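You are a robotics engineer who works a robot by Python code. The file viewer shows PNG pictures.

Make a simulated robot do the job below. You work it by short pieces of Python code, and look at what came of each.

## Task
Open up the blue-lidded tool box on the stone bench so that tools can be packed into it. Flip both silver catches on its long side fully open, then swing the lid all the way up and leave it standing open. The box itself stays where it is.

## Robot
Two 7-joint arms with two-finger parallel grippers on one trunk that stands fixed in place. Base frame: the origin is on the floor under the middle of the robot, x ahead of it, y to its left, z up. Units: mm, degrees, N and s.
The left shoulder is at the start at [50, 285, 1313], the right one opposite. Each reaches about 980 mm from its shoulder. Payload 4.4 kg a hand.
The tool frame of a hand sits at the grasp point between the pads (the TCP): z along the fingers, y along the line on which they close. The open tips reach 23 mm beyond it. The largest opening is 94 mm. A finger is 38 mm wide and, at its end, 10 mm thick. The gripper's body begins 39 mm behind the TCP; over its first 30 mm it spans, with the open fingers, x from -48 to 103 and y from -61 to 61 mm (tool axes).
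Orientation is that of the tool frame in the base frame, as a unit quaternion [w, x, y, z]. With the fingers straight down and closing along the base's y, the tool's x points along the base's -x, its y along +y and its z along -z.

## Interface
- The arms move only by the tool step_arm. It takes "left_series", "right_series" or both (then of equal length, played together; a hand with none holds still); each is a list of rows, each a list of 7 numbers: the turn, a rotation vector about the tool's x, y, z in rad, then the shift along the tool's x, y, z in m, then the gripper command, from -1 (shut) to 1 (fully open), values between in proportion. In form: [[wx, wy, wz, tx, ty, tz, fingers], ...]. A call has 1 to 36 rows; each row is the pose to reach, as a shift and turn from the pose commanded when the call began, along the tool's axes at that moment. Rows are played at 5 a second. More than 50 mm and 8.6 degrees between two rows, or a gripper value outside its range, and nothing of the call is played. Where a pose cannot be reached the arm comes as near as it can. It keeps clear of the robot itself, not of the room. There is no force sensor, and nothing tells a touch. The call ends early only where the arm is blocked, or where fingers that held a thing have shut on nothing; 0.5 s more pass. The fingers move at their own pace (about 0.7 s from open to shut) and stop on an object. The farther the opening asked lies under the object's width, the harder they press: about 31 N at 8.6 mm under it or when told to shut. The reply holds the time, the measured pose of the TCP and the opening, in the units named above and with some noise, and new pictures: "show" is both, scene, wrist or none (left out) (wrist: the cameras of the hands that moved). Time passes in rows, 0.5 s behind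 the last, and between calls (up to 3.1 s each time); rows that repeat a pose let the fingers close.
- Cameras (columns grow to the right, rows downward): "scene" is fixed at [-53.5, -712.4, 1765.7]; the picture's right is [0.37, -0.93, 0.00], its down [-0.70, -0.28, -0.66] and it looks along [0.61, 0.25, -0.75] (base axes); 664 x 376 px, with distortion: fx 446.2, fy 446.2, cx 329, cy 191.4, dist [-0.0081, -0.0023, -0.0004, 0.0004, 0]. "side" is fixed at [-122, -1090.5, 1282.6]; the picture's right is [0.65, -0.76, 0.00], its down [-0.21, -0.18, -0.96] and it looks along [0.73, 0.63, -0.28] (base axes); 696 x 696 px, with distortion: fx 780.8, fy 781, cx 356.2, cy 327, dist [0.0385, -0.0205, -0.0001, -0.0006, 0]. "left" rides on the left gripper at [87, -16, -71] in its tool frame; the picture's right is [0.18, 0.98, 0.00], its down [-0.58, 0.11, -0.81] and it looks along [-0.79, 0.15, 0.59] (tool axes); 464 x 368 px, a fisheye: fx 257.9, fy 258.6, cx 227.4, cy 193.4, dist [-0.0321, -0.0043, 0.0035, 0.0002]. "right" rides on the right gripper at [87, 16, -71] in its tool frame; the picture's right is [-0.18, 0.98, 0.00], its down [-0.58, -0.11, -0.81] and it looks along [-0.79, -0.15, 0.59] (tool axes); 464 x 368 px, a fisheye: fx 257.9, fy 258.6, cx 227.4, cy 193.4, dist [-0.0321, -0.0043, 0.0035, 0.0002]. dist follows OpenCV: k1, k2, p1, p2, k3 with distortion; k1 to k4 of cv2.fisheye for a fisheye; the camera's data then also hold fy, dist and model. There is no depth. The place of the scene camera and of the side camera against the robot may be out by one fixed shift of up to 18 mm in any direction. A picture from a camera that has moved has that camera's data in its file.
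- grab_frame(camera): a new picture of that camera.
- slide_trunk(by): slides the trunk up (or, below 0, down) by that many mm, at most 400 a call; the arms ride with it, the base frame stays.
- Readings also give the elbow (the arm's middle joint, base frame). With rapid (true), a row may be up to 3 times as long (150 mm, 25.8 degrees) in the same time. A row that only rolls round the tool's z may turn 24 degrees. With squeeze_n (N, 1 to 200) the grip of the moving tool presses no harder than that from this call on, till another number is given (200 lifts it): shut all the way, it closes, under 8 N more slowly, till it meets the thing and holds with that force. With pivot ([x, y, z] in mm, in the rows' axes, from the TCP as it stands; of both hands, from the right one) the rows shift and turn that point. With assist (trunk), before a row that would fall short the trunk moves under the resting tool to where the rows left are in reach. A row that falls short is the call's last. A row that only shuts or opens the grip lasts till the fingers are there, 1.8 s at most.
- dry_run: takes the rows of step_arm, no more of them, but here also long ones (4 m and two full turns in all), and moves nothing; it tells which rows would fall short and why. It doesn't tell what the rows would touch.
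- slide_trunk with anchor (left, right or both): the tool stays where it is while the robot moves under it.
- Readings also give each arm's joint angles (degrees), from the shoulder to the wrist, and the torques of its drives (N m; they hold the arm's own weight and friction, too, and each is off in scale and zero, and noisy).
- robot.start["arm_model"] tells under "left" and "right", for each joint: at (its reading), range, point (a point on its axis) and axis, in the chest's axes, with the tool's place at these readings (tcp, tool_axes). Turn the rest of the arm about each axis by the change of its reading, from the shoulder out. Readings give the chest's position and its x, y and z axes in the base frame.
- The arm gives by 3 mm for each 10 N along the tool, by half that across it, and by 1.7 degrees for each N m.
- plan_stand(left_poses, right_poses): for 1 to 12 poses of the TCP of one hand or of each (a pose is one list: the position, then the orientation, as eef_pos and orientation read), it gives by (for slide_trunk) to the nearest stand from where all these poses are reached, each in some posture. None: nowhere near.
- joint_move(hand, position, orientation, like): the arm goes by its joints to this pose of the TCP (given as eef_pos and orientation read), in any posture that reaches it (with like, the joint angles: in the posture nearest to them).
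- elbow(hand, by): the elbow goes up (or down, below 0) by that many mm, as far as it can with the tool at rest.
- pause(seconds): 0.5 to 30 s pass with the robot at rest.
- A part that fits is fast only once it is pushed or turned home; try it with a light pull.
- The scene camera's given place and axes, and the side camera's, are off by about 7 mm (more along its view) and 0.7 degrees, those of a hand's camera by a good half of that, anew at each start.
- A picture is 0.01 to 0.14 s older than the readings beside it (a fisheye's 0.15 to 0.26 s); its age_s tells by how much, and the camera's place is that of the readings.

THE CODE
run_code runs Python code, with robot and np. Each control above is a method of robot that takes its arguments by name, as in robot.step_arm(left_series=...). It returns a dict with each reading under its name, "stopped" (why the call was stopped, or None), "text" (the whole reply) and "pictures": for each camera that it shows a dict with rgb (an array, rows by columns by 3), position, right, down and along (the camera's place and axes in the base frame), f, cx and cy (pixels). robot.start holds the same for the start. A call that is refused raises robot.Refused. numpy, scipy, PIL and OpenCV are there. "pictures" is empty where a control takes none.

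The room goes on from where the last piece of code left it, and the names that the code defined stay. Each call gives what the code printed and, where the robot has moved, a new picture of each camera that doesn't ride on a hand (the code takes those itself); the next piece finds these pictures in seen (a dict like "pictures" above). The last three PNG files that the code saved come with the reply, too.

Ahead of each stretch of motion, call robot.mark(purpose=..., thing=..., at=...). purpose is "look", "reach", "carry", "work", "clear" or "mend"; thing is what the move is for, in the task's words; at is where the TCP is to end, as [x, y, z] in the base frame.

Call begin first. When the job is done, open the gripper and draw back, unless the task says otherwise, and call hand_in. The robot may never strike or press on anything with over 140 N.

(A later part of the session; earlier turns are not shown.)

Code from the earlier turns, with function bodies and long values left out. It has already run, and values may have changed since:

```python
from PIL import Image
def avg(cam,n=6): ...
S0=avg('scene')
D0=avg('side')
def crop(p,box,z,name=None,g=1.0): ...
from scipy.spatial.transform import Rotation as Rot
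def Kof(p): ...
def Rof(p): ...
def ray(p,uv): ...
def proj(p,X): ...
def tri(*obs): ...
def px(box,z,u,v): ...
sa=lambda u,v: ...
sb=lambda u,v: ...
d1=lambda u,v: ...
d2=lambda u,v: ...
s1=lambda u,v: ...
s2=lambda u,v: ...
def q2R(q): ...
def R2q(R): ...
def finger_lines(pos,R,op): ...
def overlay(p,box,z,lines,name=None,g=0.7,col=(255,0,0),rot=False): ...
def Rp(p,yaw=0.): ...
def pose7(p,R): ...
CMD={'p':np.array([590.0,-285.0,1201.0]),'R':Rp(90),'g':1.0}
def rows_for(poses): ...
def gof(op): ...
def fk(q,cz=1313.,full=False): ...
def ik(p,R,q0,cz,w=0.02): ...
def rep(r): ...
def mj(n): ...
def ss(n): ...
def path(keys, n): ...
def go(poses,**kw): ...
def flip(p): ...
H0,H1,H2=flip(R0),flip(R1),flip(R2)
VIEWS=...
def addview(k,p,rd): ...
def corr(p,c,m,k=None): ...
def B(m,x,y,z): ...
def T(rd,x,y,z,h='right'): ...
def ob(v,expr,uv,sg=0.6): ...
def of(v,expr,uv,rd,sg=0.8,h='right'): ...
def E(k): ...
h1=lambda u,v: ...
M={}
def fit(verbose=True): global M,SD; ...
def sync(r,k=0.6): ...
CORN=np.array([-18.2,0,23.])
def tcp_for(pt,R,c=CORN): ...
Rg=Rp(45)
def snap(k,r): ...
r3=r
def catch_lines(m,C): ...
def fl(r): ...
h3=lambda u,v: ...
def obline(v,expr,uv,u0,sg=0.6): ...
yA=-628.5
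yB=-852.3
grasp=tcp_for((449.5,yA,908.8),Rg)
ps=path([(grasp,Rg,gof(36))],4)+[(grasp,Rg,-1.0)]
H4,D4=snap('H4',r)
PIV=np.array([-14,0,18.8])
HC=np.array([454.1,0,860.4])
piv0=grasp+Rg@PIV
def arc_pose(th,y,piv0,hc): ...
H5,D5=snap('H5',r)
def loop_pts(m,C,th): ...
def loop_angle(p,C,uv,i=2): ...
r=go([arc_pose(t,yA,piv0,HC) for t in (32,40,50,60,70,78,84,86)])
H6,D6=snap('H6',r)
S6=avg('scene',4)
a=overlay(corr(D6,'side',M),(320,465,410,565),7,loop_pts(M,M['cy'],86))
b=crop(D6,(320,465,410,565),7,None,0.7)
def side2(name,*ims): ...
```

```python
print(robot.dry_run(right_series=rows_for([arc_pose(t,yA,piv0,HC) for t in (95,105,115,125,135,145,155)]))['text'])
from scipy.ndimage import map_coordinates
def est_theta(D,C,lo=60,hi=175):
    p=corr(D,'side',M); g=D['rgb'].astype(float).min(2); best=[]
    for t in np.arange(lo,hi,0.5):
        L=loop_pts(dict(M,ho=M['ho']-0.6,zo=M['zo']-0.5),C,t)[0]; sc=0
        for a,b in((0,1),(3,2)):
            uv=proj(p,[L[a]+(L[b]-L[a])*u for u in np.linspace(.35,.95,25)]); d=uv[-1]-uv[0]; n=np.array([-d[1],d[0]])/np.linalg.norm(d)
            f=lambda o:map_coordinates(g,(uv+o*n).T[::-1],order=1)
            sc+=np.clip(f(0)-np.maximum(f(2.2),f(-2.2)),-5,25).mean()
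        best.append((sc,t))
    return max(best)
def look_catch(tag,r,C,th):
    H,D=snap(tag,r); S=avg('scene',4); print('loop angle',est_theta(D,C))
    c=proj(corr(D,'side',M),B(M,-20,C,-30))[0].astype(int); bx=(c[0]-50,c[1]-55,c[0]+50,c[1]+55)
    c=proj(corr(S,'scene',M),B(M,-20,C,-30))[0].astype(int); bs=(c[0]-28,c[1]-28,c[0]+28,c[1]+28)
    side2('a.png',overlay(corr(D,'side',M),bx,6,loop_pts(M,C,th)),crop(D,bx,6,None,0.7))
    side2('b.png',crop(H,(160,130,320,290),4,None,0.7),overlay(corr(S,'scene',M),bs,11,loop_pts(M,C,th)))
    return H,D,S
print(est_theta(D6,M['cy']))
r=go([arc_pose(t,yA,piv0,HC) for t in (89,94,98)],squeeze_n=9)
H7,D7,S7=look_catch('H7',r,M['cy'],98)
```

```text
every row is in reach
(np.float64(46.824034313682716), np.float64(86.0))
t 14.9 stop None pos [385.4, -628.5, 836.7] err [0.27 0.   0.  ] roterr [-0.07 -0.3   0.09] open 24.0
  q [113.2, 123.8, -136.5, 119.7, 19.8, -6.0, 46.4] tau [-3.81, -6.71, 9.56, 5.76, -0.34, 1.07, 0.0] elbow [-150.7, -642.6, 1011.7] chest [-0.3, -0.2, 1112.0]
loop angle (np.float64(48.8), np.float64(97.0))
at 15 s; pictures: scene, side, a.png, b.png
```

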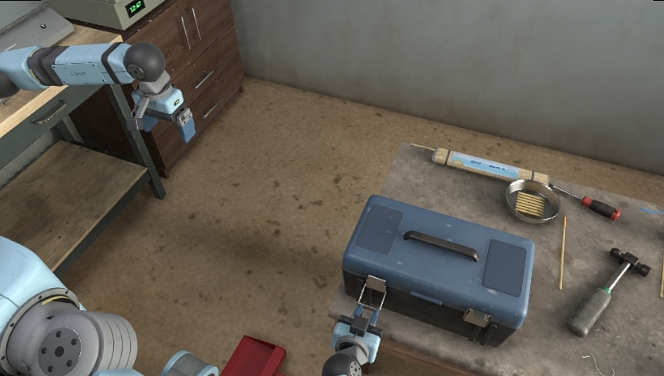

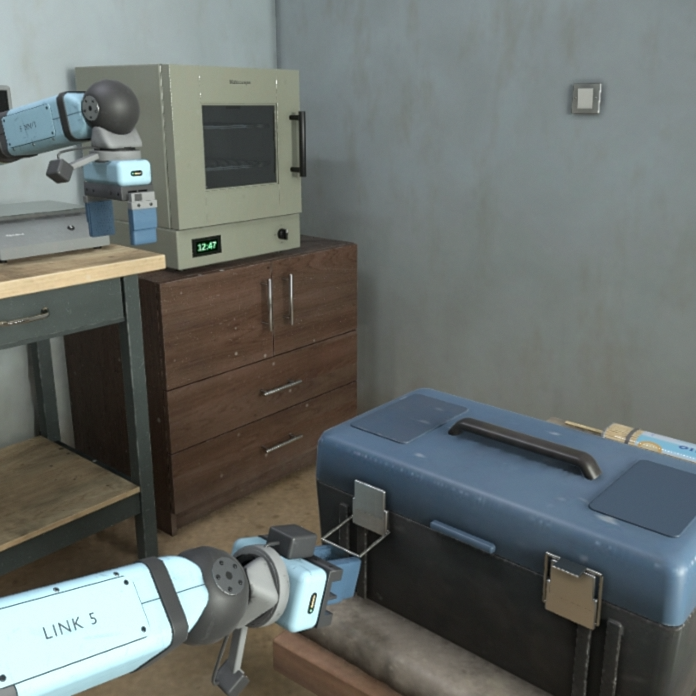

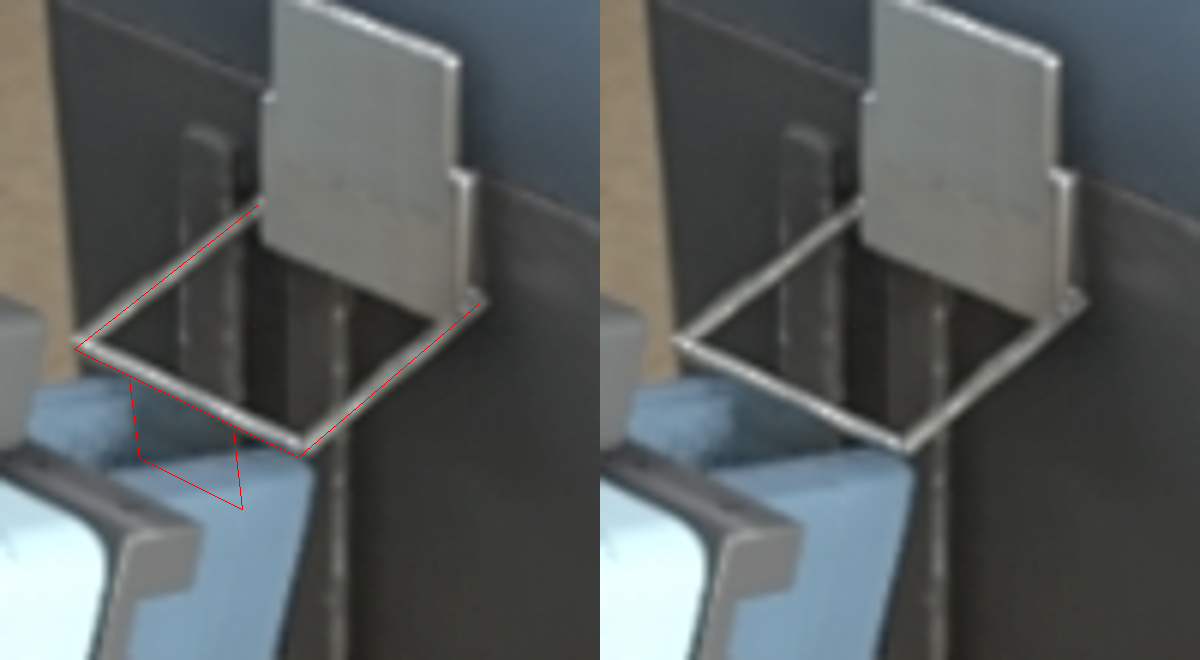

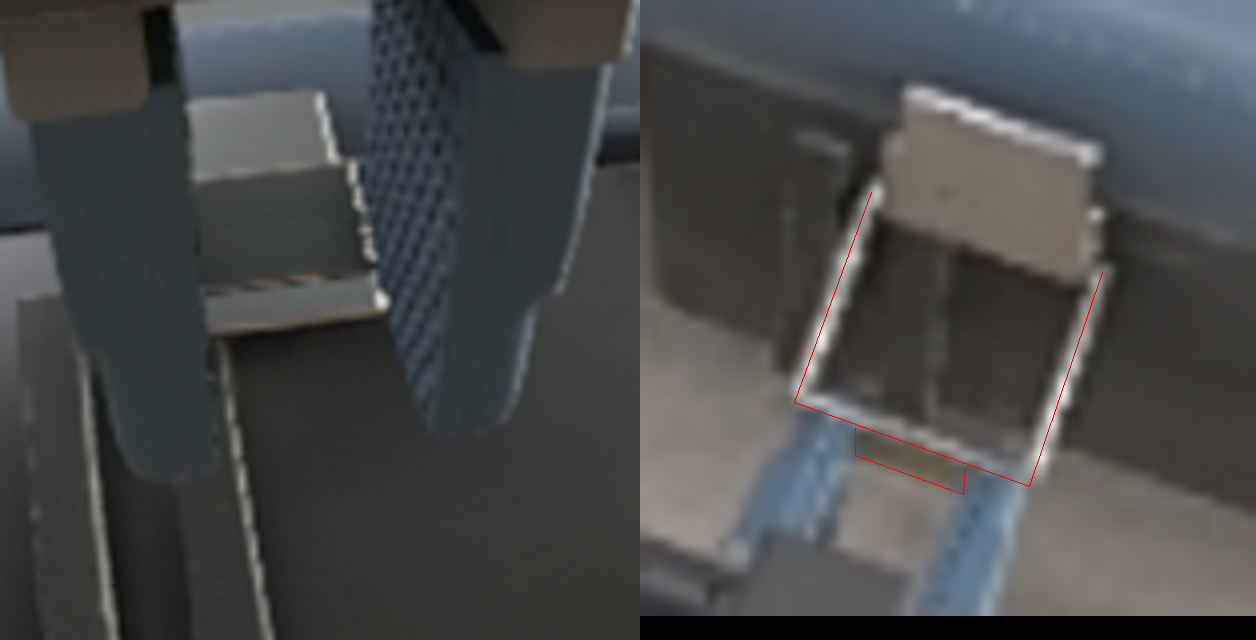

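```python
th=98
while th<125:
    r=go([arc_pose(t,yA,piv0,HC) for t in (th+3,th+7,th+10)]); th+=10
    sc,te=est_theta(avg('side',3),M['cy']); print(th,te,sc)
    if r['stopped'] or th-te>3.4 or r['right_opening']<20: break
H8,D8,S8=look_catch('H8',r,M['cy'],te)
```

```text
t 15.9 stop None pos [389.7, -627.4, 828.5] err [0.58 1.1  0.59] roterr [ 0.07 -0.43 -0.09] open 24.0
  q [118.6, 125.9, -140.8, 118.2, 17.8, -4.4, 45.3] tau [-3.36, -8.5, 10.14, 7.31, -0.53, 1.41, 0.1] elbow [-152.7, -630.0, 986.7] chest [-0.2, 0.0, 1111.9]
108 108.0 50.0
t 16.9 stop None pos [395.2, -628.9, 820.3] err [ 0.74 -0.4   0.4 ] roterr [0.18 0.03 0.14] open 24.0
  q [122.9, 127.6, -143.9, 116.8, 16.4, -2.9, 44.3] tau [-2.87, -10.39, 9.92, 7.28, -0.3, 1.46, 0.07] elbow [-148.5, -622.9, 965.8] chest [-0.5, 0.0, 1112.0]
118 117.5 50.0
t 17.8 stop None pos [399.6, -627.5, 814.6] err [-1.07  1.    0.96] roterr [ 0.   -0.62  0.  ] open 24.0
  q [125.4, 128.2, -145.8, 115.7, 15.6, -2.3, 43.6] tau [-3.33, -10.34, 8.38, 5.64, -0.3, 0.67, -0.16] elbow [-145.0, -618.9, 953.9] chest [-0.8, 0.4, 1112.5]
128 122.5 50.0
loop angle (np.float64(50.0), np.float64(122.5))
at 18 s; pictures: scene, side, a.png, b.png
```

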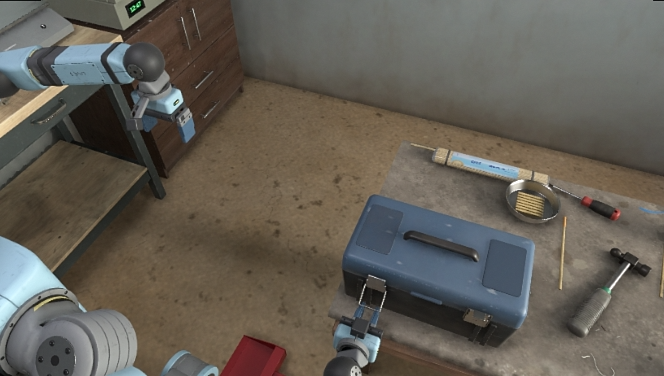

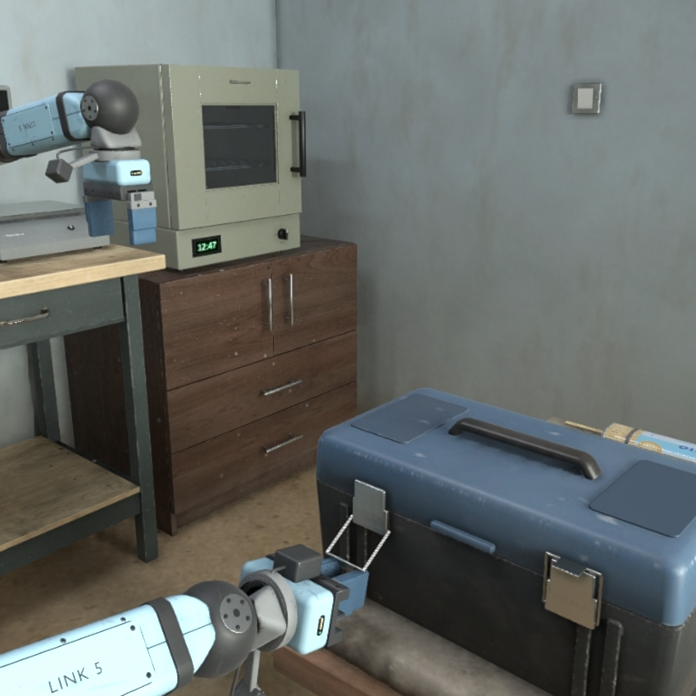

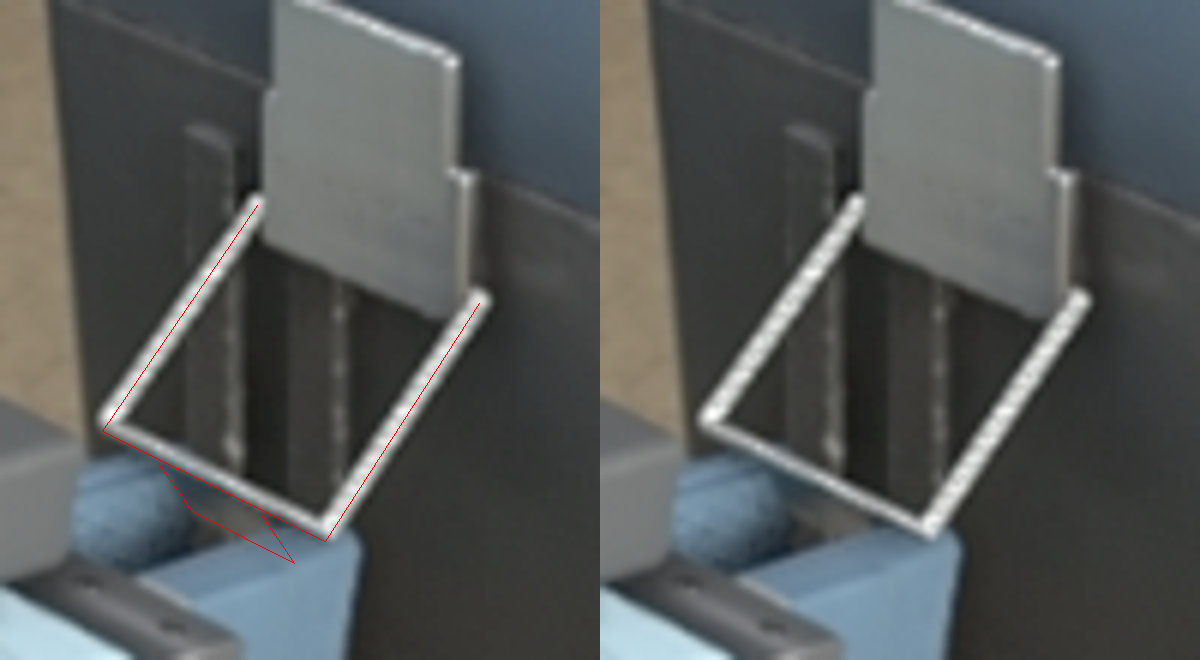

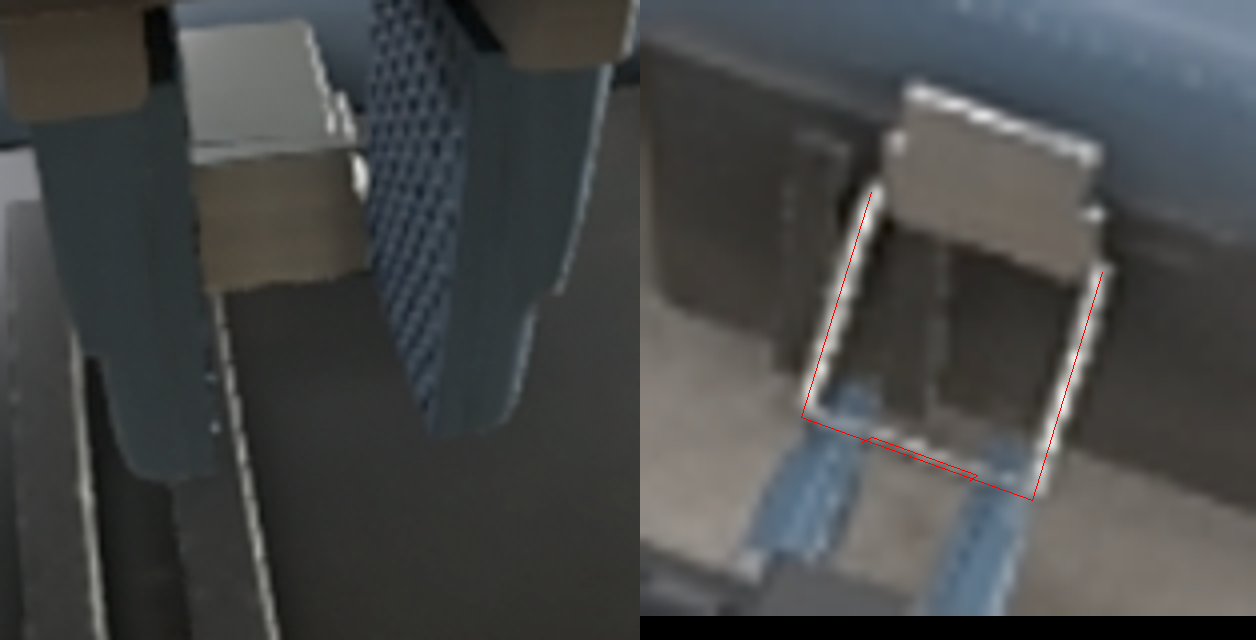

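```python
def est_theta(D,C,lo=60,hi=175):
    p=corr(D,'side',M); g=D['rgb'].astype(float).min(2); best=[]
    for t in np.arange(lo,hi,0.25):
        L=loop_pts(dict(M,ho=M['ho']-0.6,zo=M['zo']-0.5),C,t)[0]; sc=0
        for a,b in((0,1),(3,2)):
            uv=proj(p,[L[a]+(L[b]-L[a])*u for u in np.linspace(.45,.92,25)]); d=uv[-1]-uv[0]; n=np.array([-d[1],d[0]])/np.linalg.norm(d)
            f=lambda o:map_coordinates(g,(uv+o*n).T[::-1],order=1)
            sc+=np.clip(f(0)-np.maximum(f(2.2),f(-2.2)),-5,255).mean()
        best.append((round(float(sc),2),float(t)))
    return max(best)
print([est_theta(D,M['cy']) for D in(D6,D7,D8)])
preB=tcp_for((432,yB,911),Rg); graspB=tcp_for((449.8,yB,908.8),Rg); HCB=np.array([454.4,0,860.4]); pivB=graspB+Rg@PIV
p0=CMD['p'].copy(); R15=CMD['R']
ps=[(p0,R15,gof(42))]
CMD['g']=gof(42)
ps+=path([(p0+[-15,0,-1],R15,gof(42)),(p0+[-34,-6,3],Rp(16),gof(42)),((362,-740,872),Rp(32),gof(42)),(preB+[-16,9,-1],Rp(44),gof(42)),(preB,Rg,gof(42))],16)
CMD['g']=-1
for p,R,g in ps: print(p, p+R@CORN)
print(robot.dry_run(right_series=rows_for(ps+[(graspB,Rg,0)]+[arc_pose(t,yB,pivB,HCB) for t in range(10,131,10)]))['text'])
```

```text
[(74.07, 86.0), (134.01, 97.0), (227.54, 121.25)]
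[ 400.67 -628.5   813.64] [ 427.59 -628.5   825.27]
[ 397.46 -628.33  813.26] [ 424.39 -628.33  824.89]
[ 388.37 -628.28  812.61] [ 415.3  -628.28  824.23]
[ 374.4  -631.05  814.26] [ 401.44 -631.05  825.62]
[ 360.15 -639.22  819.68] [ 387.52 -639.22  830.23]
[ 351.65 -653.37  827.98] [ 379.51 -653.37  837.12]
[ 350.19 -673.69  838.98] [ 378.53 -673.69  846.53]
[ 354.24 -699.19  852.06] [ 382.99 -699.19  857.88]
[ 360.13 -727.86  866.18] [ 389.19 -727.86  870.18]
[ 363.45 -757.08  880.04] [ 392.69 -757.08  882.44]
[ 364.46 -784.33  892.35] [ 393.77 -784.33  893.36]
[ 366.66 -807.65  902.07] [ 395.99 -807.65  901.78]
[ 372.22 -825.83  908.72] [ 401.52 -825.83  907.25]
[ 381.25 -838.58  912.41] [ 410.48 -838.58  909.96]
[ 391.77 -846.46  913.86] [ 420.94 -846.46  910.81]
[ 399.89 -850.81  914.28] [ 429.04 -850.81  910.98]
[ 402.87 -852.3   914.39] [ 432.  -852.3  911. ]
every row is in reach
at 18 s; pictures: scene, side
```

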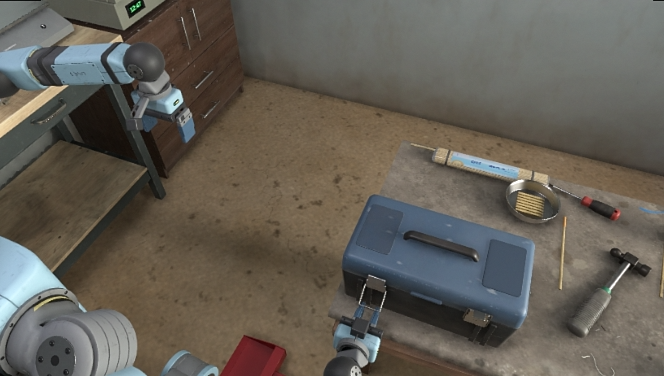

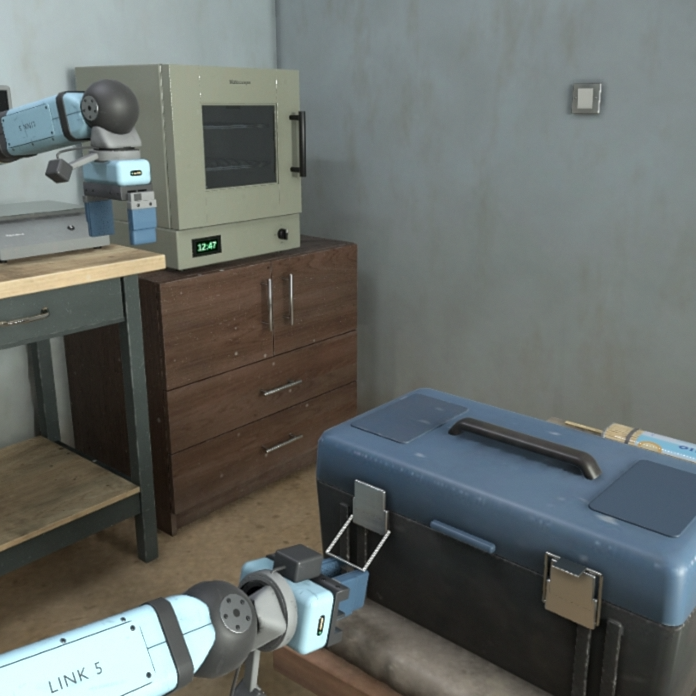

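```python
back=p0+[-30,-2,0]
robot.mark(purpose='clear',thing='near silver catch',at=[float(v) for v in back])
CMD['g']=gof(42)
r=go([(p0,R15,gof(42))]+path([(back,R15,gof(42))],4))
H9,D9=snap('H9',r); r9=r
sc,te=est_theta(D9,M['cy']); print('loop A after release',te,sc)
if te>115:
    sync(r,0.5)
    robot.mark(purpose='reach',thing='far silver catch of the tool box',at=[float(v) for v in graspB])
    r=go(path([((366,-740,868),Rp(31),gof(42)),(preB+[-16,12,-2],Rp(44),gof(42)),(preB,Rg,gof(42))],13))
    H10,D10=snap('H10',r); r10=r
    overlay(corr(H10,'hand',M),(140,120,330,310),6,catch_lines(M,-M['cy'])+fl(r),'a.png')
    crop(H10,(160,150,310,310),7,'b.png',0.7)
    crop(H10,(0,0,464,368),2.5,'c.png',0.7)
```

```text
t 19.5 stop None pos [371.6, -629.6, 814.1] err [0.93 0.9  0.46] roterr [-0.25 -0.05 -0.05] open 41.9
  q [120.0, 130.4, -142.5, 117.5, 15.6, -0.3, 43.3] tau [-4.9, -8.12, 11.34, 6.76, -0.41, 1.26, -0.08] elbow [-172.6, -613.4, 969.0] chest [-0.3, 0.1, 1112.5]
loop A after release 121.25 227.55
t 22.6 stop None pos [404.0, -852.9, 913.4] err [ 1.13 -0.6  -0.99] roterr [ 0.12 -0.18  0.3 ] open 41.9
  q [17.7, 113.3, -61.3, 87.0, 1.9, 23.9, 99.1] tau [3.37, 21.7, 9.81, -8.92, 0.06, -0.04, -0.13] elbow [14.4, -675.8, 1259.1] chest [0.1, -0.2, 1113.6]
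at 23 s; pictures: scene, side, a.png, b.png, c.png
```

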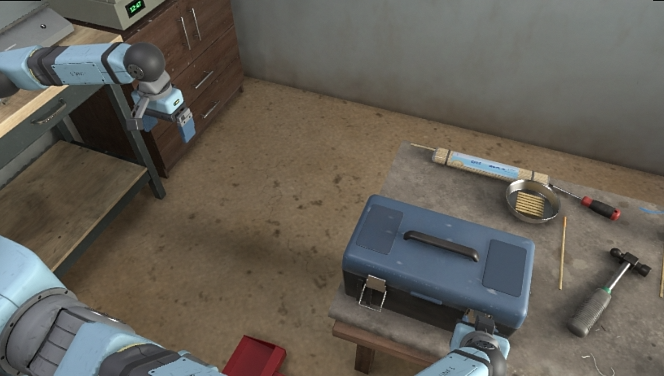

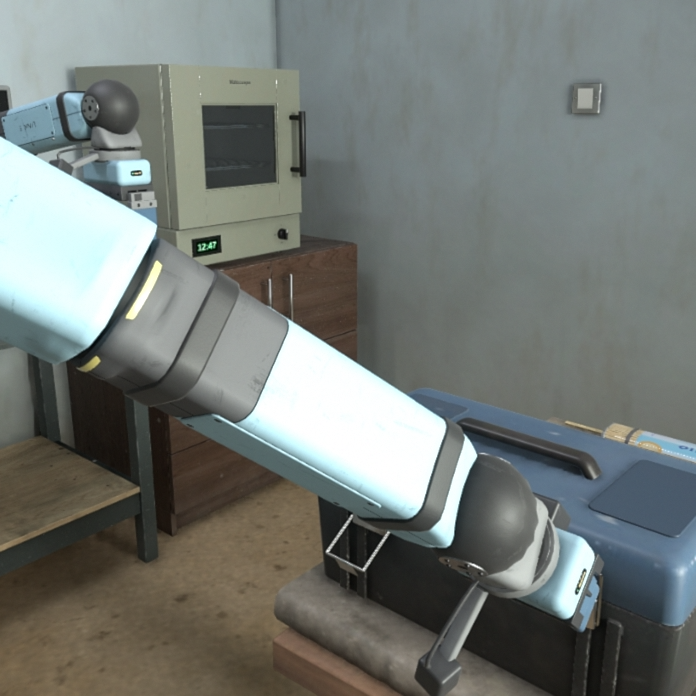

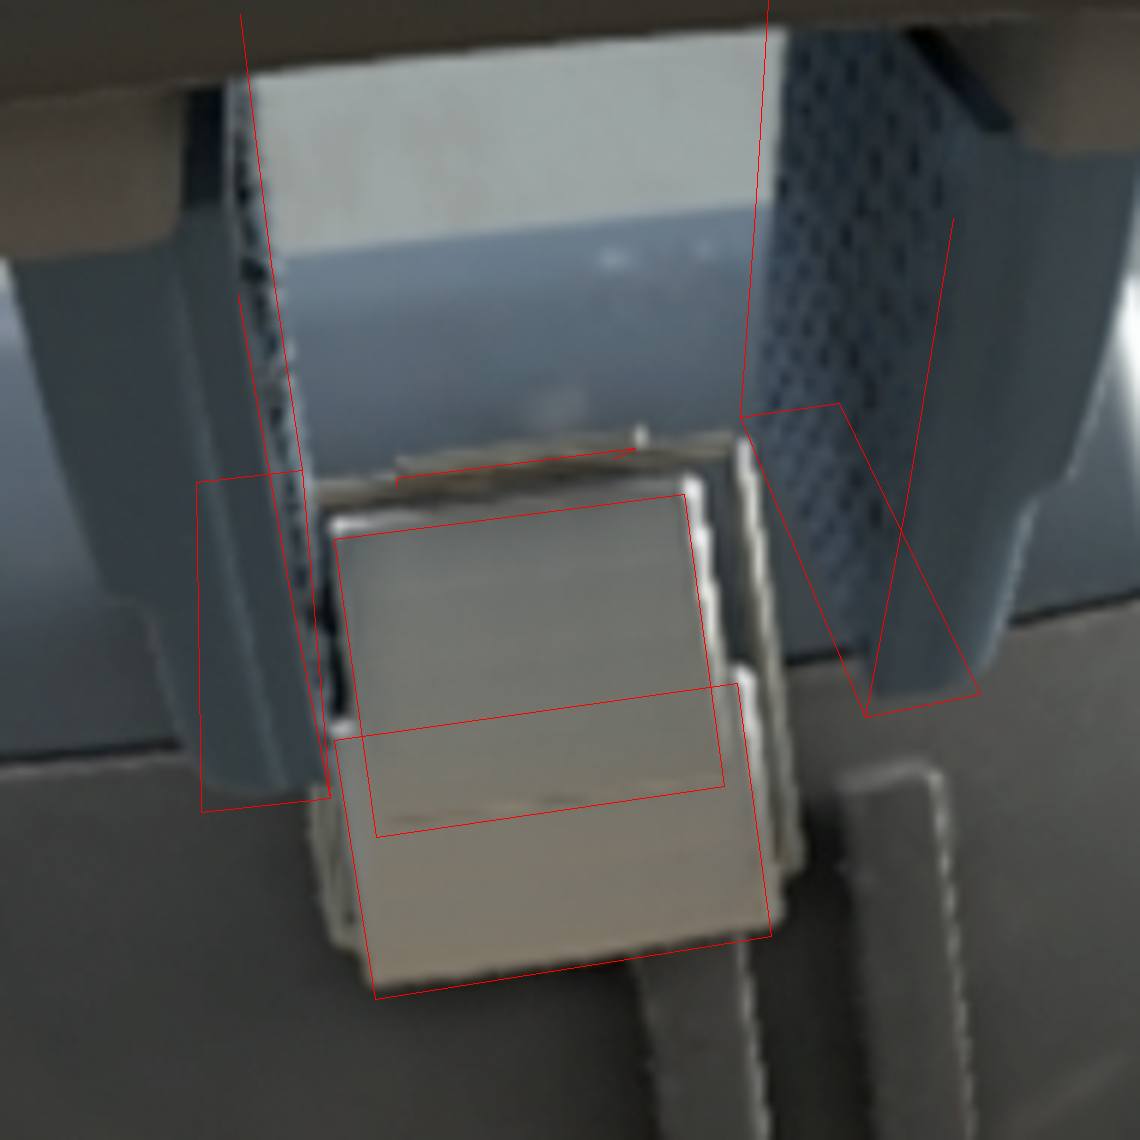

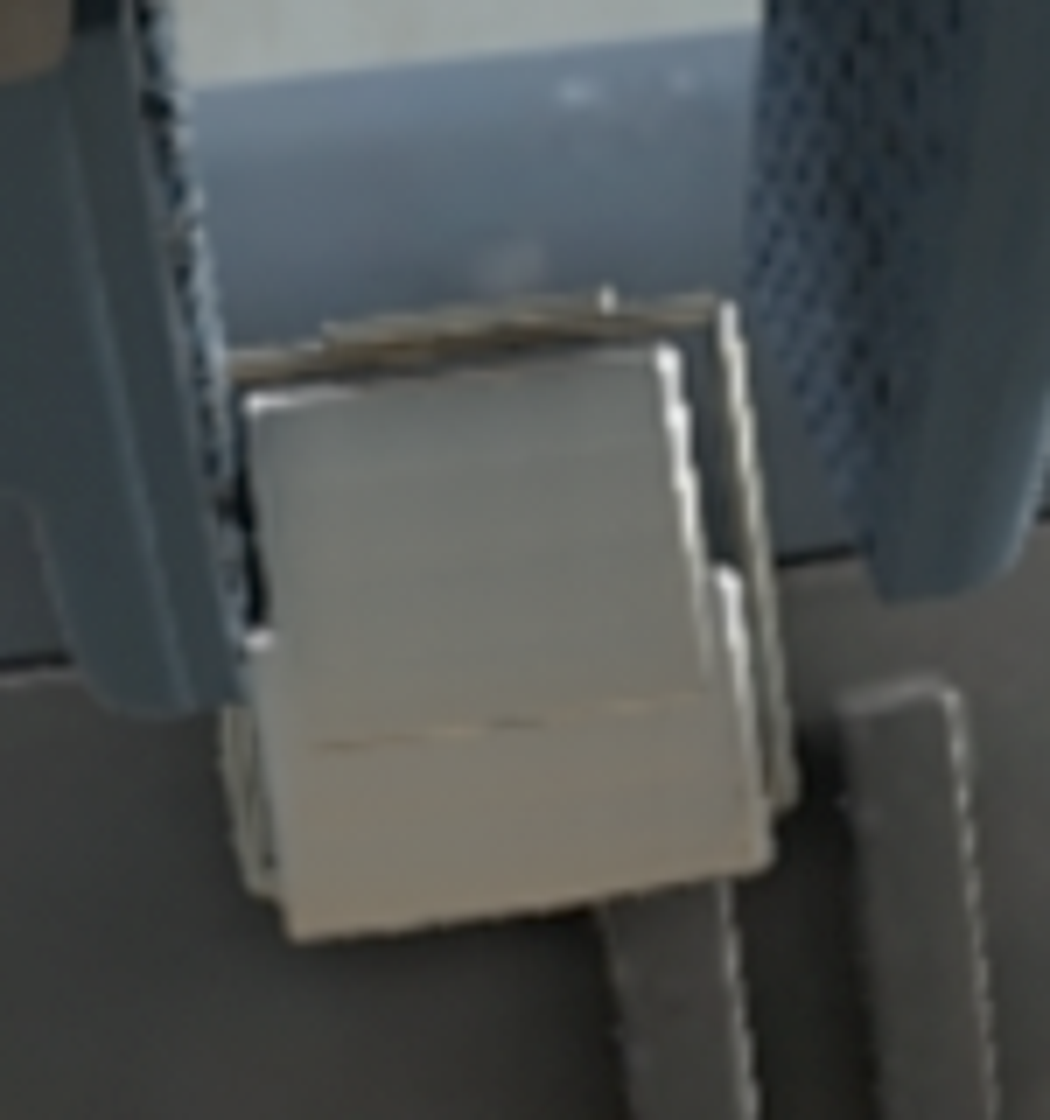

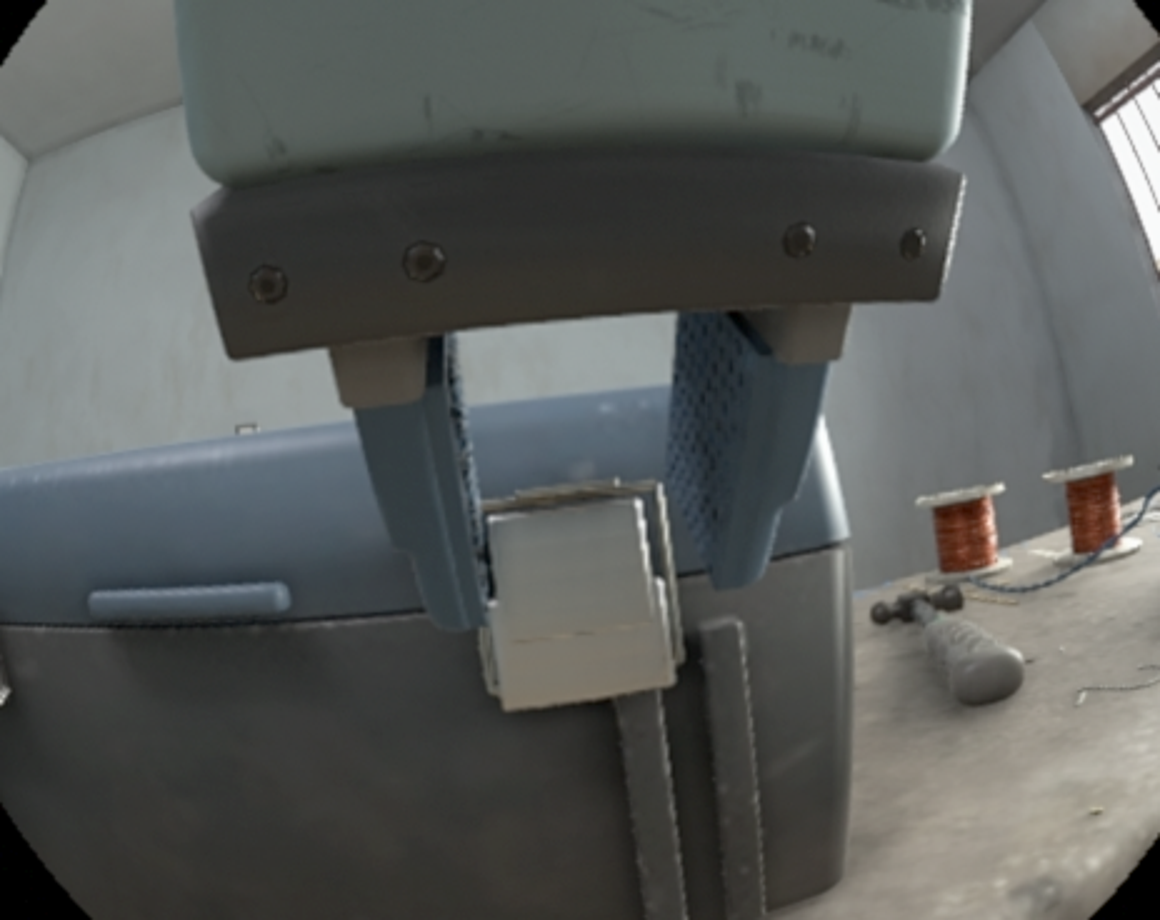

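```python
sync(r10,0.8); CMD['p']=CMD['p']-[0,0.3,0.7]
r=go(path([(graspB,Rg,gof(36))],4)+[(graspB,Rg,-1.0)],squeeze_n=16)
arc=[arc_pose(t,yB,pivB,HCB) for t in 124*ss(17)]
dr=robot.dry_run(right_series=rows_for(arc))['text'];print(dr)
if 21<r['right_opening']<26 and dr.startswith('every'):
    robot.mark(purpose='work',thing='far silver catch: flip it open',at=[float(v) for v in arc[-1][0]])
    r=go(arc)
r11=r
H11,D11,S11=look_catch('H11',r,-M['cy'],121)
```

```text
t 24.6 stop None pos [421.2, -851.9, 912.1] err [ 0.53  0.4  -0.09] roterr [ 0.19 -0.03 -0.17] open 23.7
  q [13.9, 112.4, -57.0, 85.9, 0.7, 23.1, 101.5] tau [4.11, 22.65, 9.58, -9.06, -0.07, 0.02, 0.03] elbow [28.4, -678.2, 1256.9] chest [0.2, -0.2, 1113.6]
every row is in reach
t 28.2 stop None pos [395.9, -852.3, 816.6] err [-2.49  0.    0.66] roterr [ 0.26 -0.05 -0.52] open 23.7
  q [84.0, 103.3, -124.4, 81.3, 49.7, 32.9, 37.7] tau [1.0, 0.54, 8.89, -3.46, -0.25, 1.19, -0.14] elbow [-30.8, -697.3, 1109.9] chest [0.3, 0.2, 1113.2]
loop angle (129.33, 122.25)
at 28 s; pictures: scene, side, a.png, b.png
```

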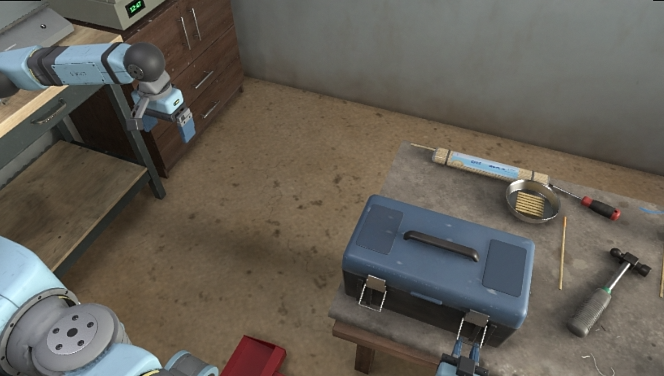

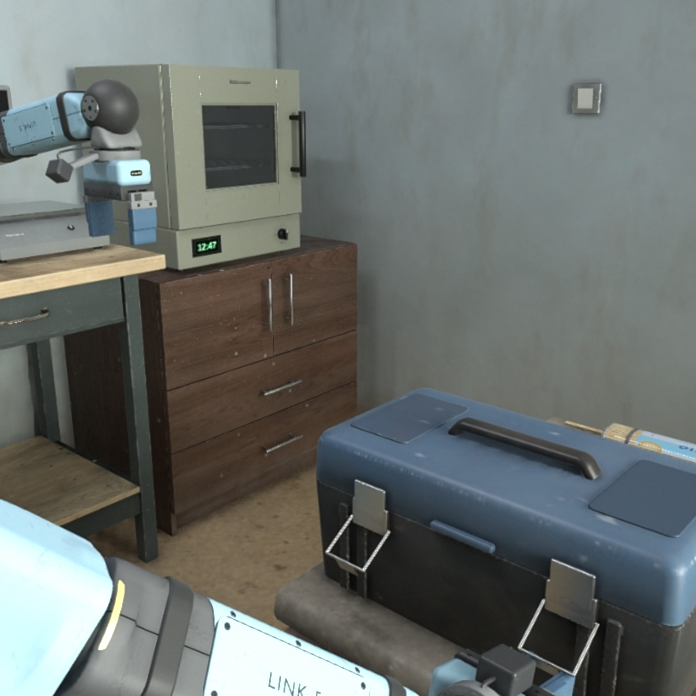

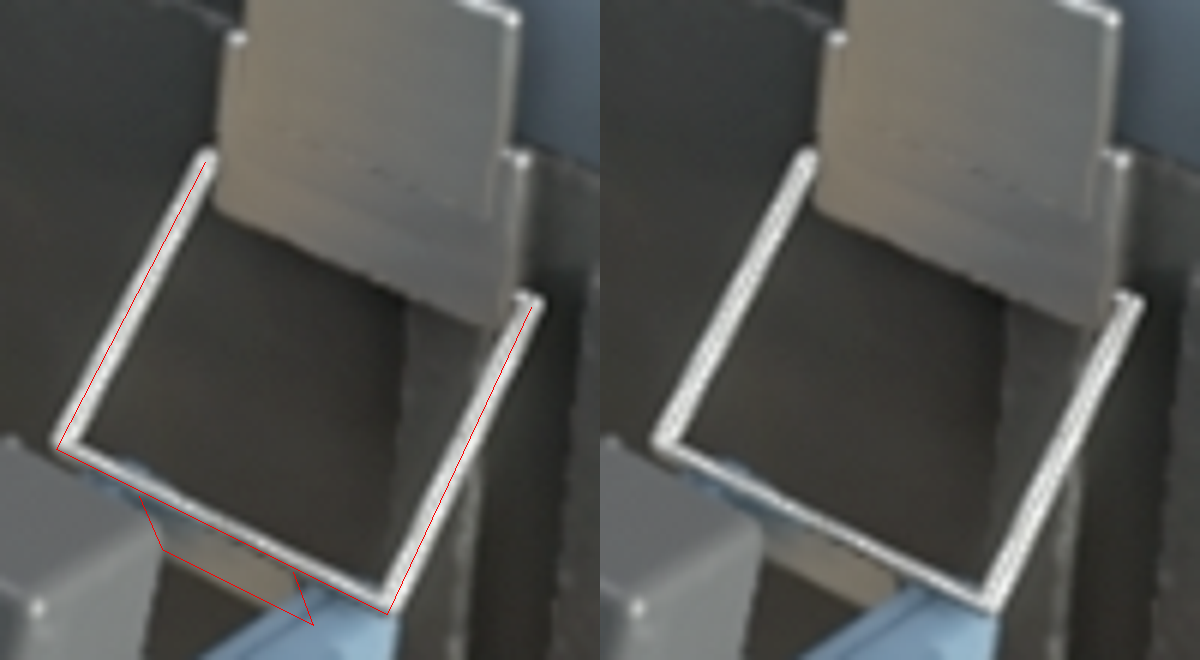

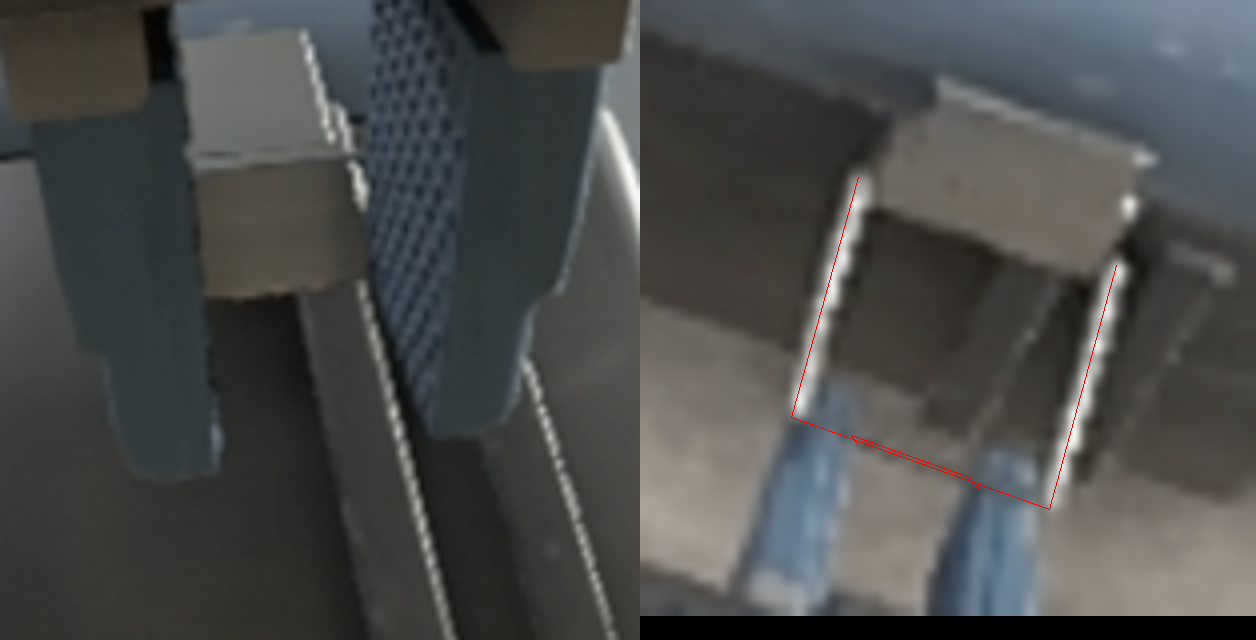

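```python
h10=lambda u,v:px((160,150),7,u,v)
for k,uv in {'B loop TR':(728,307),'B tab FL':(328,332),'B tab FR':(607,297),'B lever TL':(257,402),'B lever TR':(667,352),'B shoulder L':(254,638),'B shoulder R':(729,574),'B plate BL':(290,946),'B plate BR':(773,862),'B lever BL':(304,750)}.items(): ob('H10',E(k),h10(*uv))
fit(False)
def lipbox(m,x=-8,h=35.5,z0=3,z1=11):
    return [[B(m,x,a*h,z) for a,z in[(1,z0),(1,z1),(-1,z1),(-1,z0),(1,z0)]]]+[[B(m,x,a*h,z0),B(m,0,a*h,z0),B(m,0,a*h,z1),B(m,x,a*h,z1)] for a in(1,-1)]
def stack(name,*ims):
    im=Image.new('RGB',(max(i.width for i in ims),sum(i.height for i in ims)));y=0
    for i in ims: im.paste(i,(0,y));y+=i.height
    im.save(name)
def around(p,X,w,h):
    c=proj(p,X)[0].astype(int); return (c[0]-w,c[1]-h,c[0]+w,c[1]+h)
lc=B(M,-4,0,7)
ims=[]
for k in('H10','H3'):
    p=corr(VIEWS[k][1],'hand',M,k); bx=around(p,lc,55,14); print(k,bx); ims+=[overlay(p,bx,10,lipbox(M)),crop(p,bx,10,None,0.7)]
stack('a.png',*ims)
p=corr(D0,'side',M); bx=around(p,lc,45,24); print(bx); stack('b.png',overlay(p,bx,12,lipbox(M)),crop(p,bx,12,None,0.7))
p=corr(S0,'scene',M); bx=around(p,lc,26,12); print(bx); stack('c.png',overlay(p,bx,20,lipbox(M)),crop(p,bx,20,None,0.7))
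print({k:round(M[k],1) for k in('bx','by','bz','yaw','xp','px0','px1','pz')})
```

```text
H10 (np.int64(14), np.int64(227), np.int64(124), np.int64(255))
H3 (np.int64(318), np.int64(190), np.int64(428), np.int64(218))
(np.int64(415), np.int64(513), np.int64(505), np.int64(561))
(np.int64(399), np.int64(286), np.int64(451), np.int64(310))
{'bx': np.float64(457.3), 'by': np.float64(-740.6), 'bz': np.float64(882.7), 'yaw': np.float64(0.1), 'xp': np.float64(-4.6), 'px0': np.float64(40.1), 'px1': np.float64(167.5), 'pz': np.float64(57.5)}
at 28 s; pictures: a.png, b.png, c.png
```

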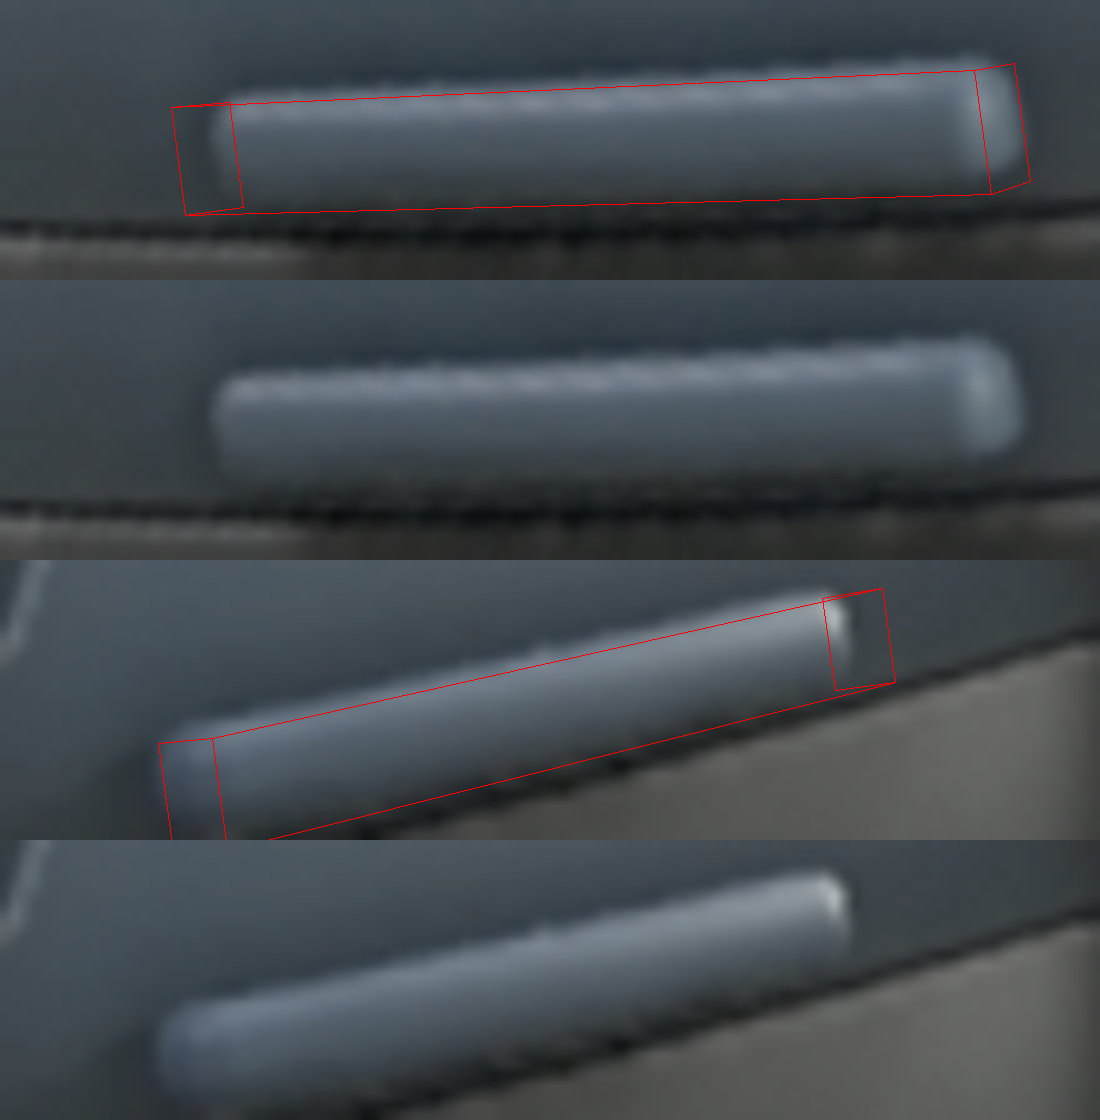

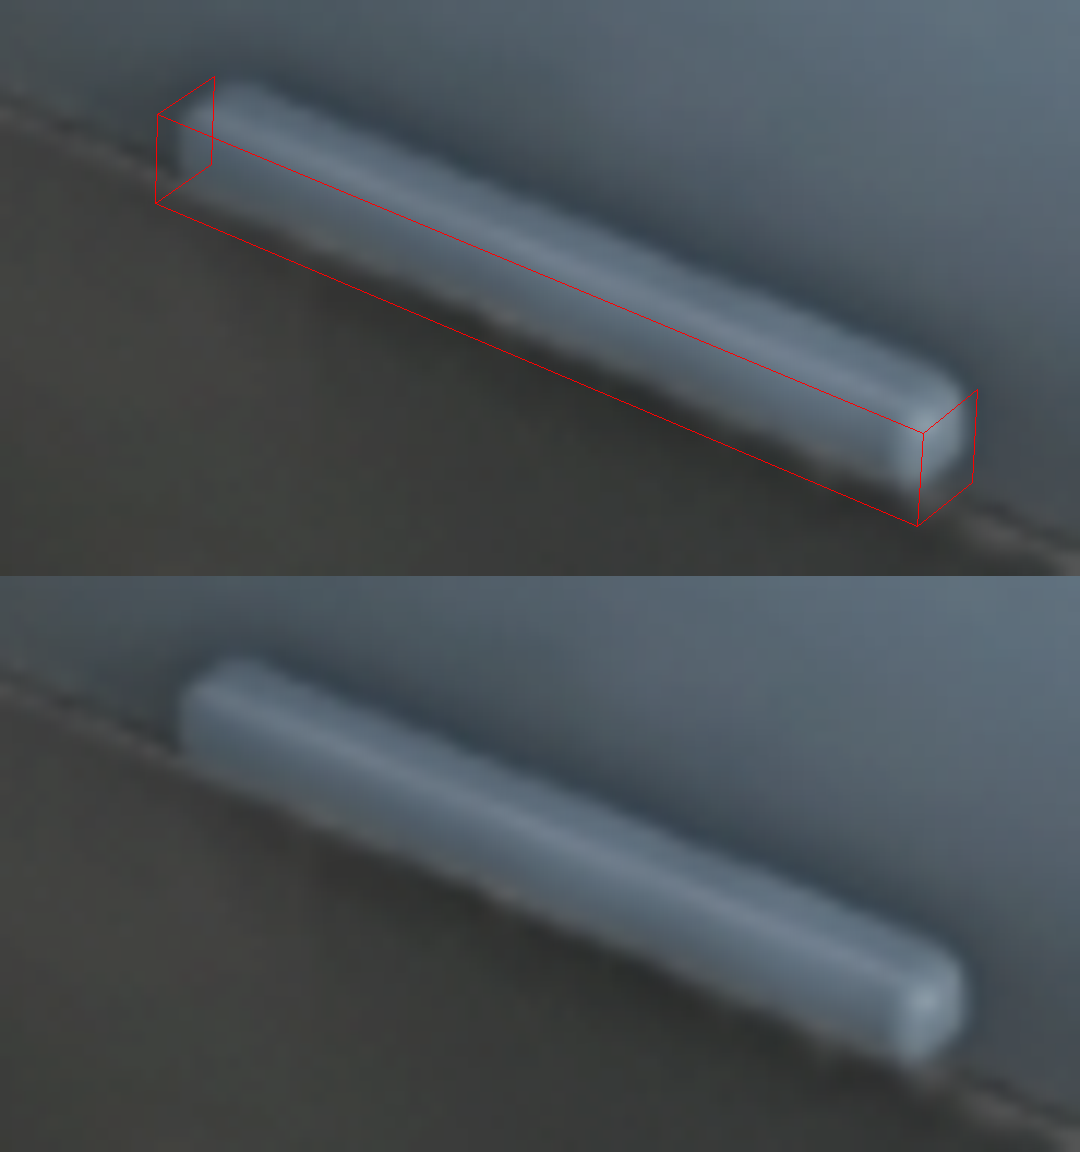

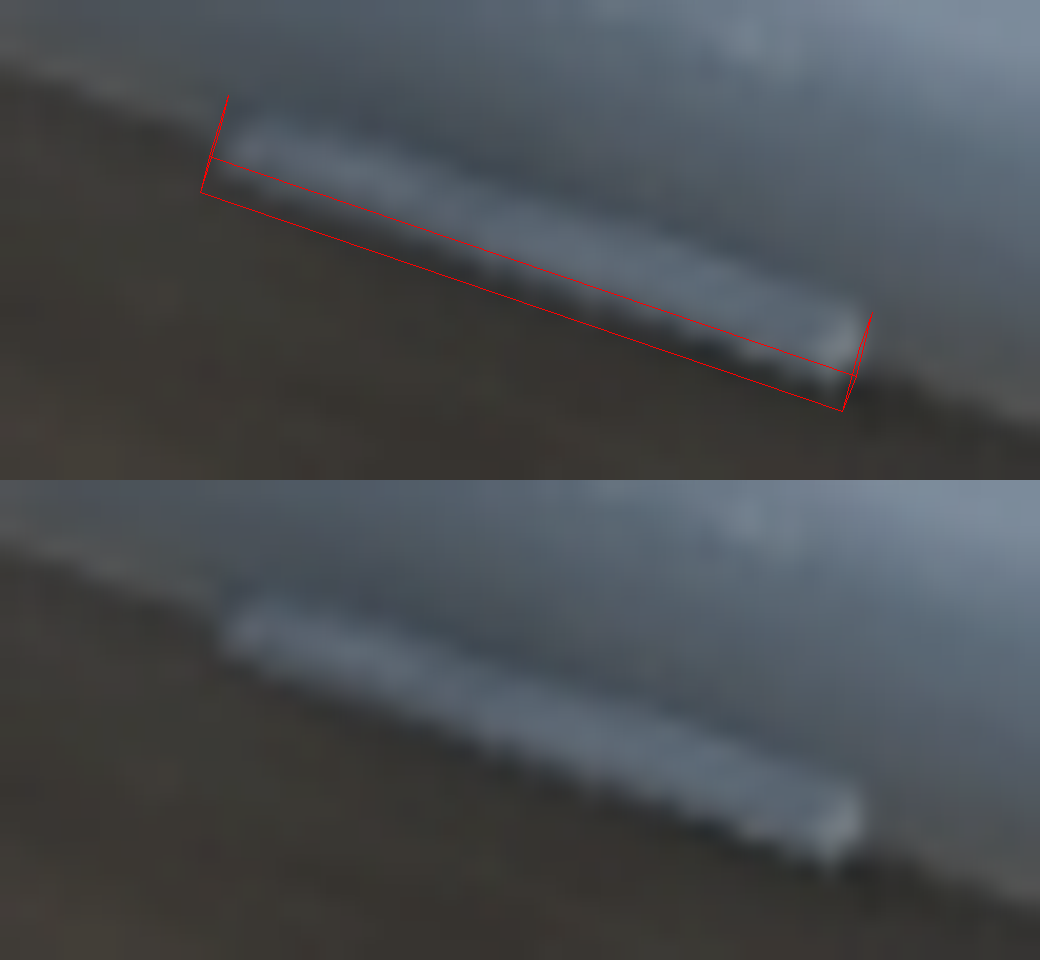

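```python
yL=M['by']; LT=np.array([0,0,23.])
HL=np.array([M['bx']+207,yL,M['bz']]); tip0=np.array([M['bx']-0.7,yL,M['bz']+8])
def pitch_of(th): return float(np.interp(th,[0,70,80,90,100,110,120],[0,70,78,82,81,76,70]))
def lid_pose(th,g=-1.0):
    pt=HL+Rot.from_euler('y',th,degrees=True).apply(tip0-HL); R=Rp(pitch_of(th)); return (pt-R@LT,R,g)
p0=CMD['p'].copy(); R15=CMD['R']; back=p0+[-32,2,0]
preL=lid_pose(0)[0]+[-14,0,0]
keys=[((372,-790,864),Rp(6),gof(70)),((394,-745,888),Rp(1),gof(84)),(preL,Rp(0),gof(84))]
print(preL,[lid_pose(t)[0] for t in(0,45,90,105)])
print(robot.dry_run(right_series=rows_for([(back,R15,0)]+keys+[lid_pose(t) for t in range(0,121,5)]))['text'])
def boxl(m,W=207.6,L=200.,Hb=120):
    return [[B(m,x,y,z) for x,y in[(0,L),(W/2,L),(W,L),(W,0),(W,-L),(0,-L),(0,0),(0,L)]] for z in(0,-Hb,56)]
overlay(corr(H1,'hand',M,'H1'),(360,140,464,368),5,boxl(M),'a.png')
overlay(corr(S0,'scene',M),(320,170,560,376),4,boxl(M),'b.png')
overlay(corr(H0,'hand',M,'H0'),(344,240,464,368),8,boxl(M),'c.png')
```

```text
[ 419.6  -740.64  890.71] [array([ 433.6 , -740.64,  890.71]), array([ 506.83, -740.64, 1051.49]), array([ 669.1 , -740.64, 1113.18]), array([ 721.2 , -740.64, 1103.8 ])]
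every row is in reach
at 28 s; pictures: scene, side, a.png, b.png, c.png
```

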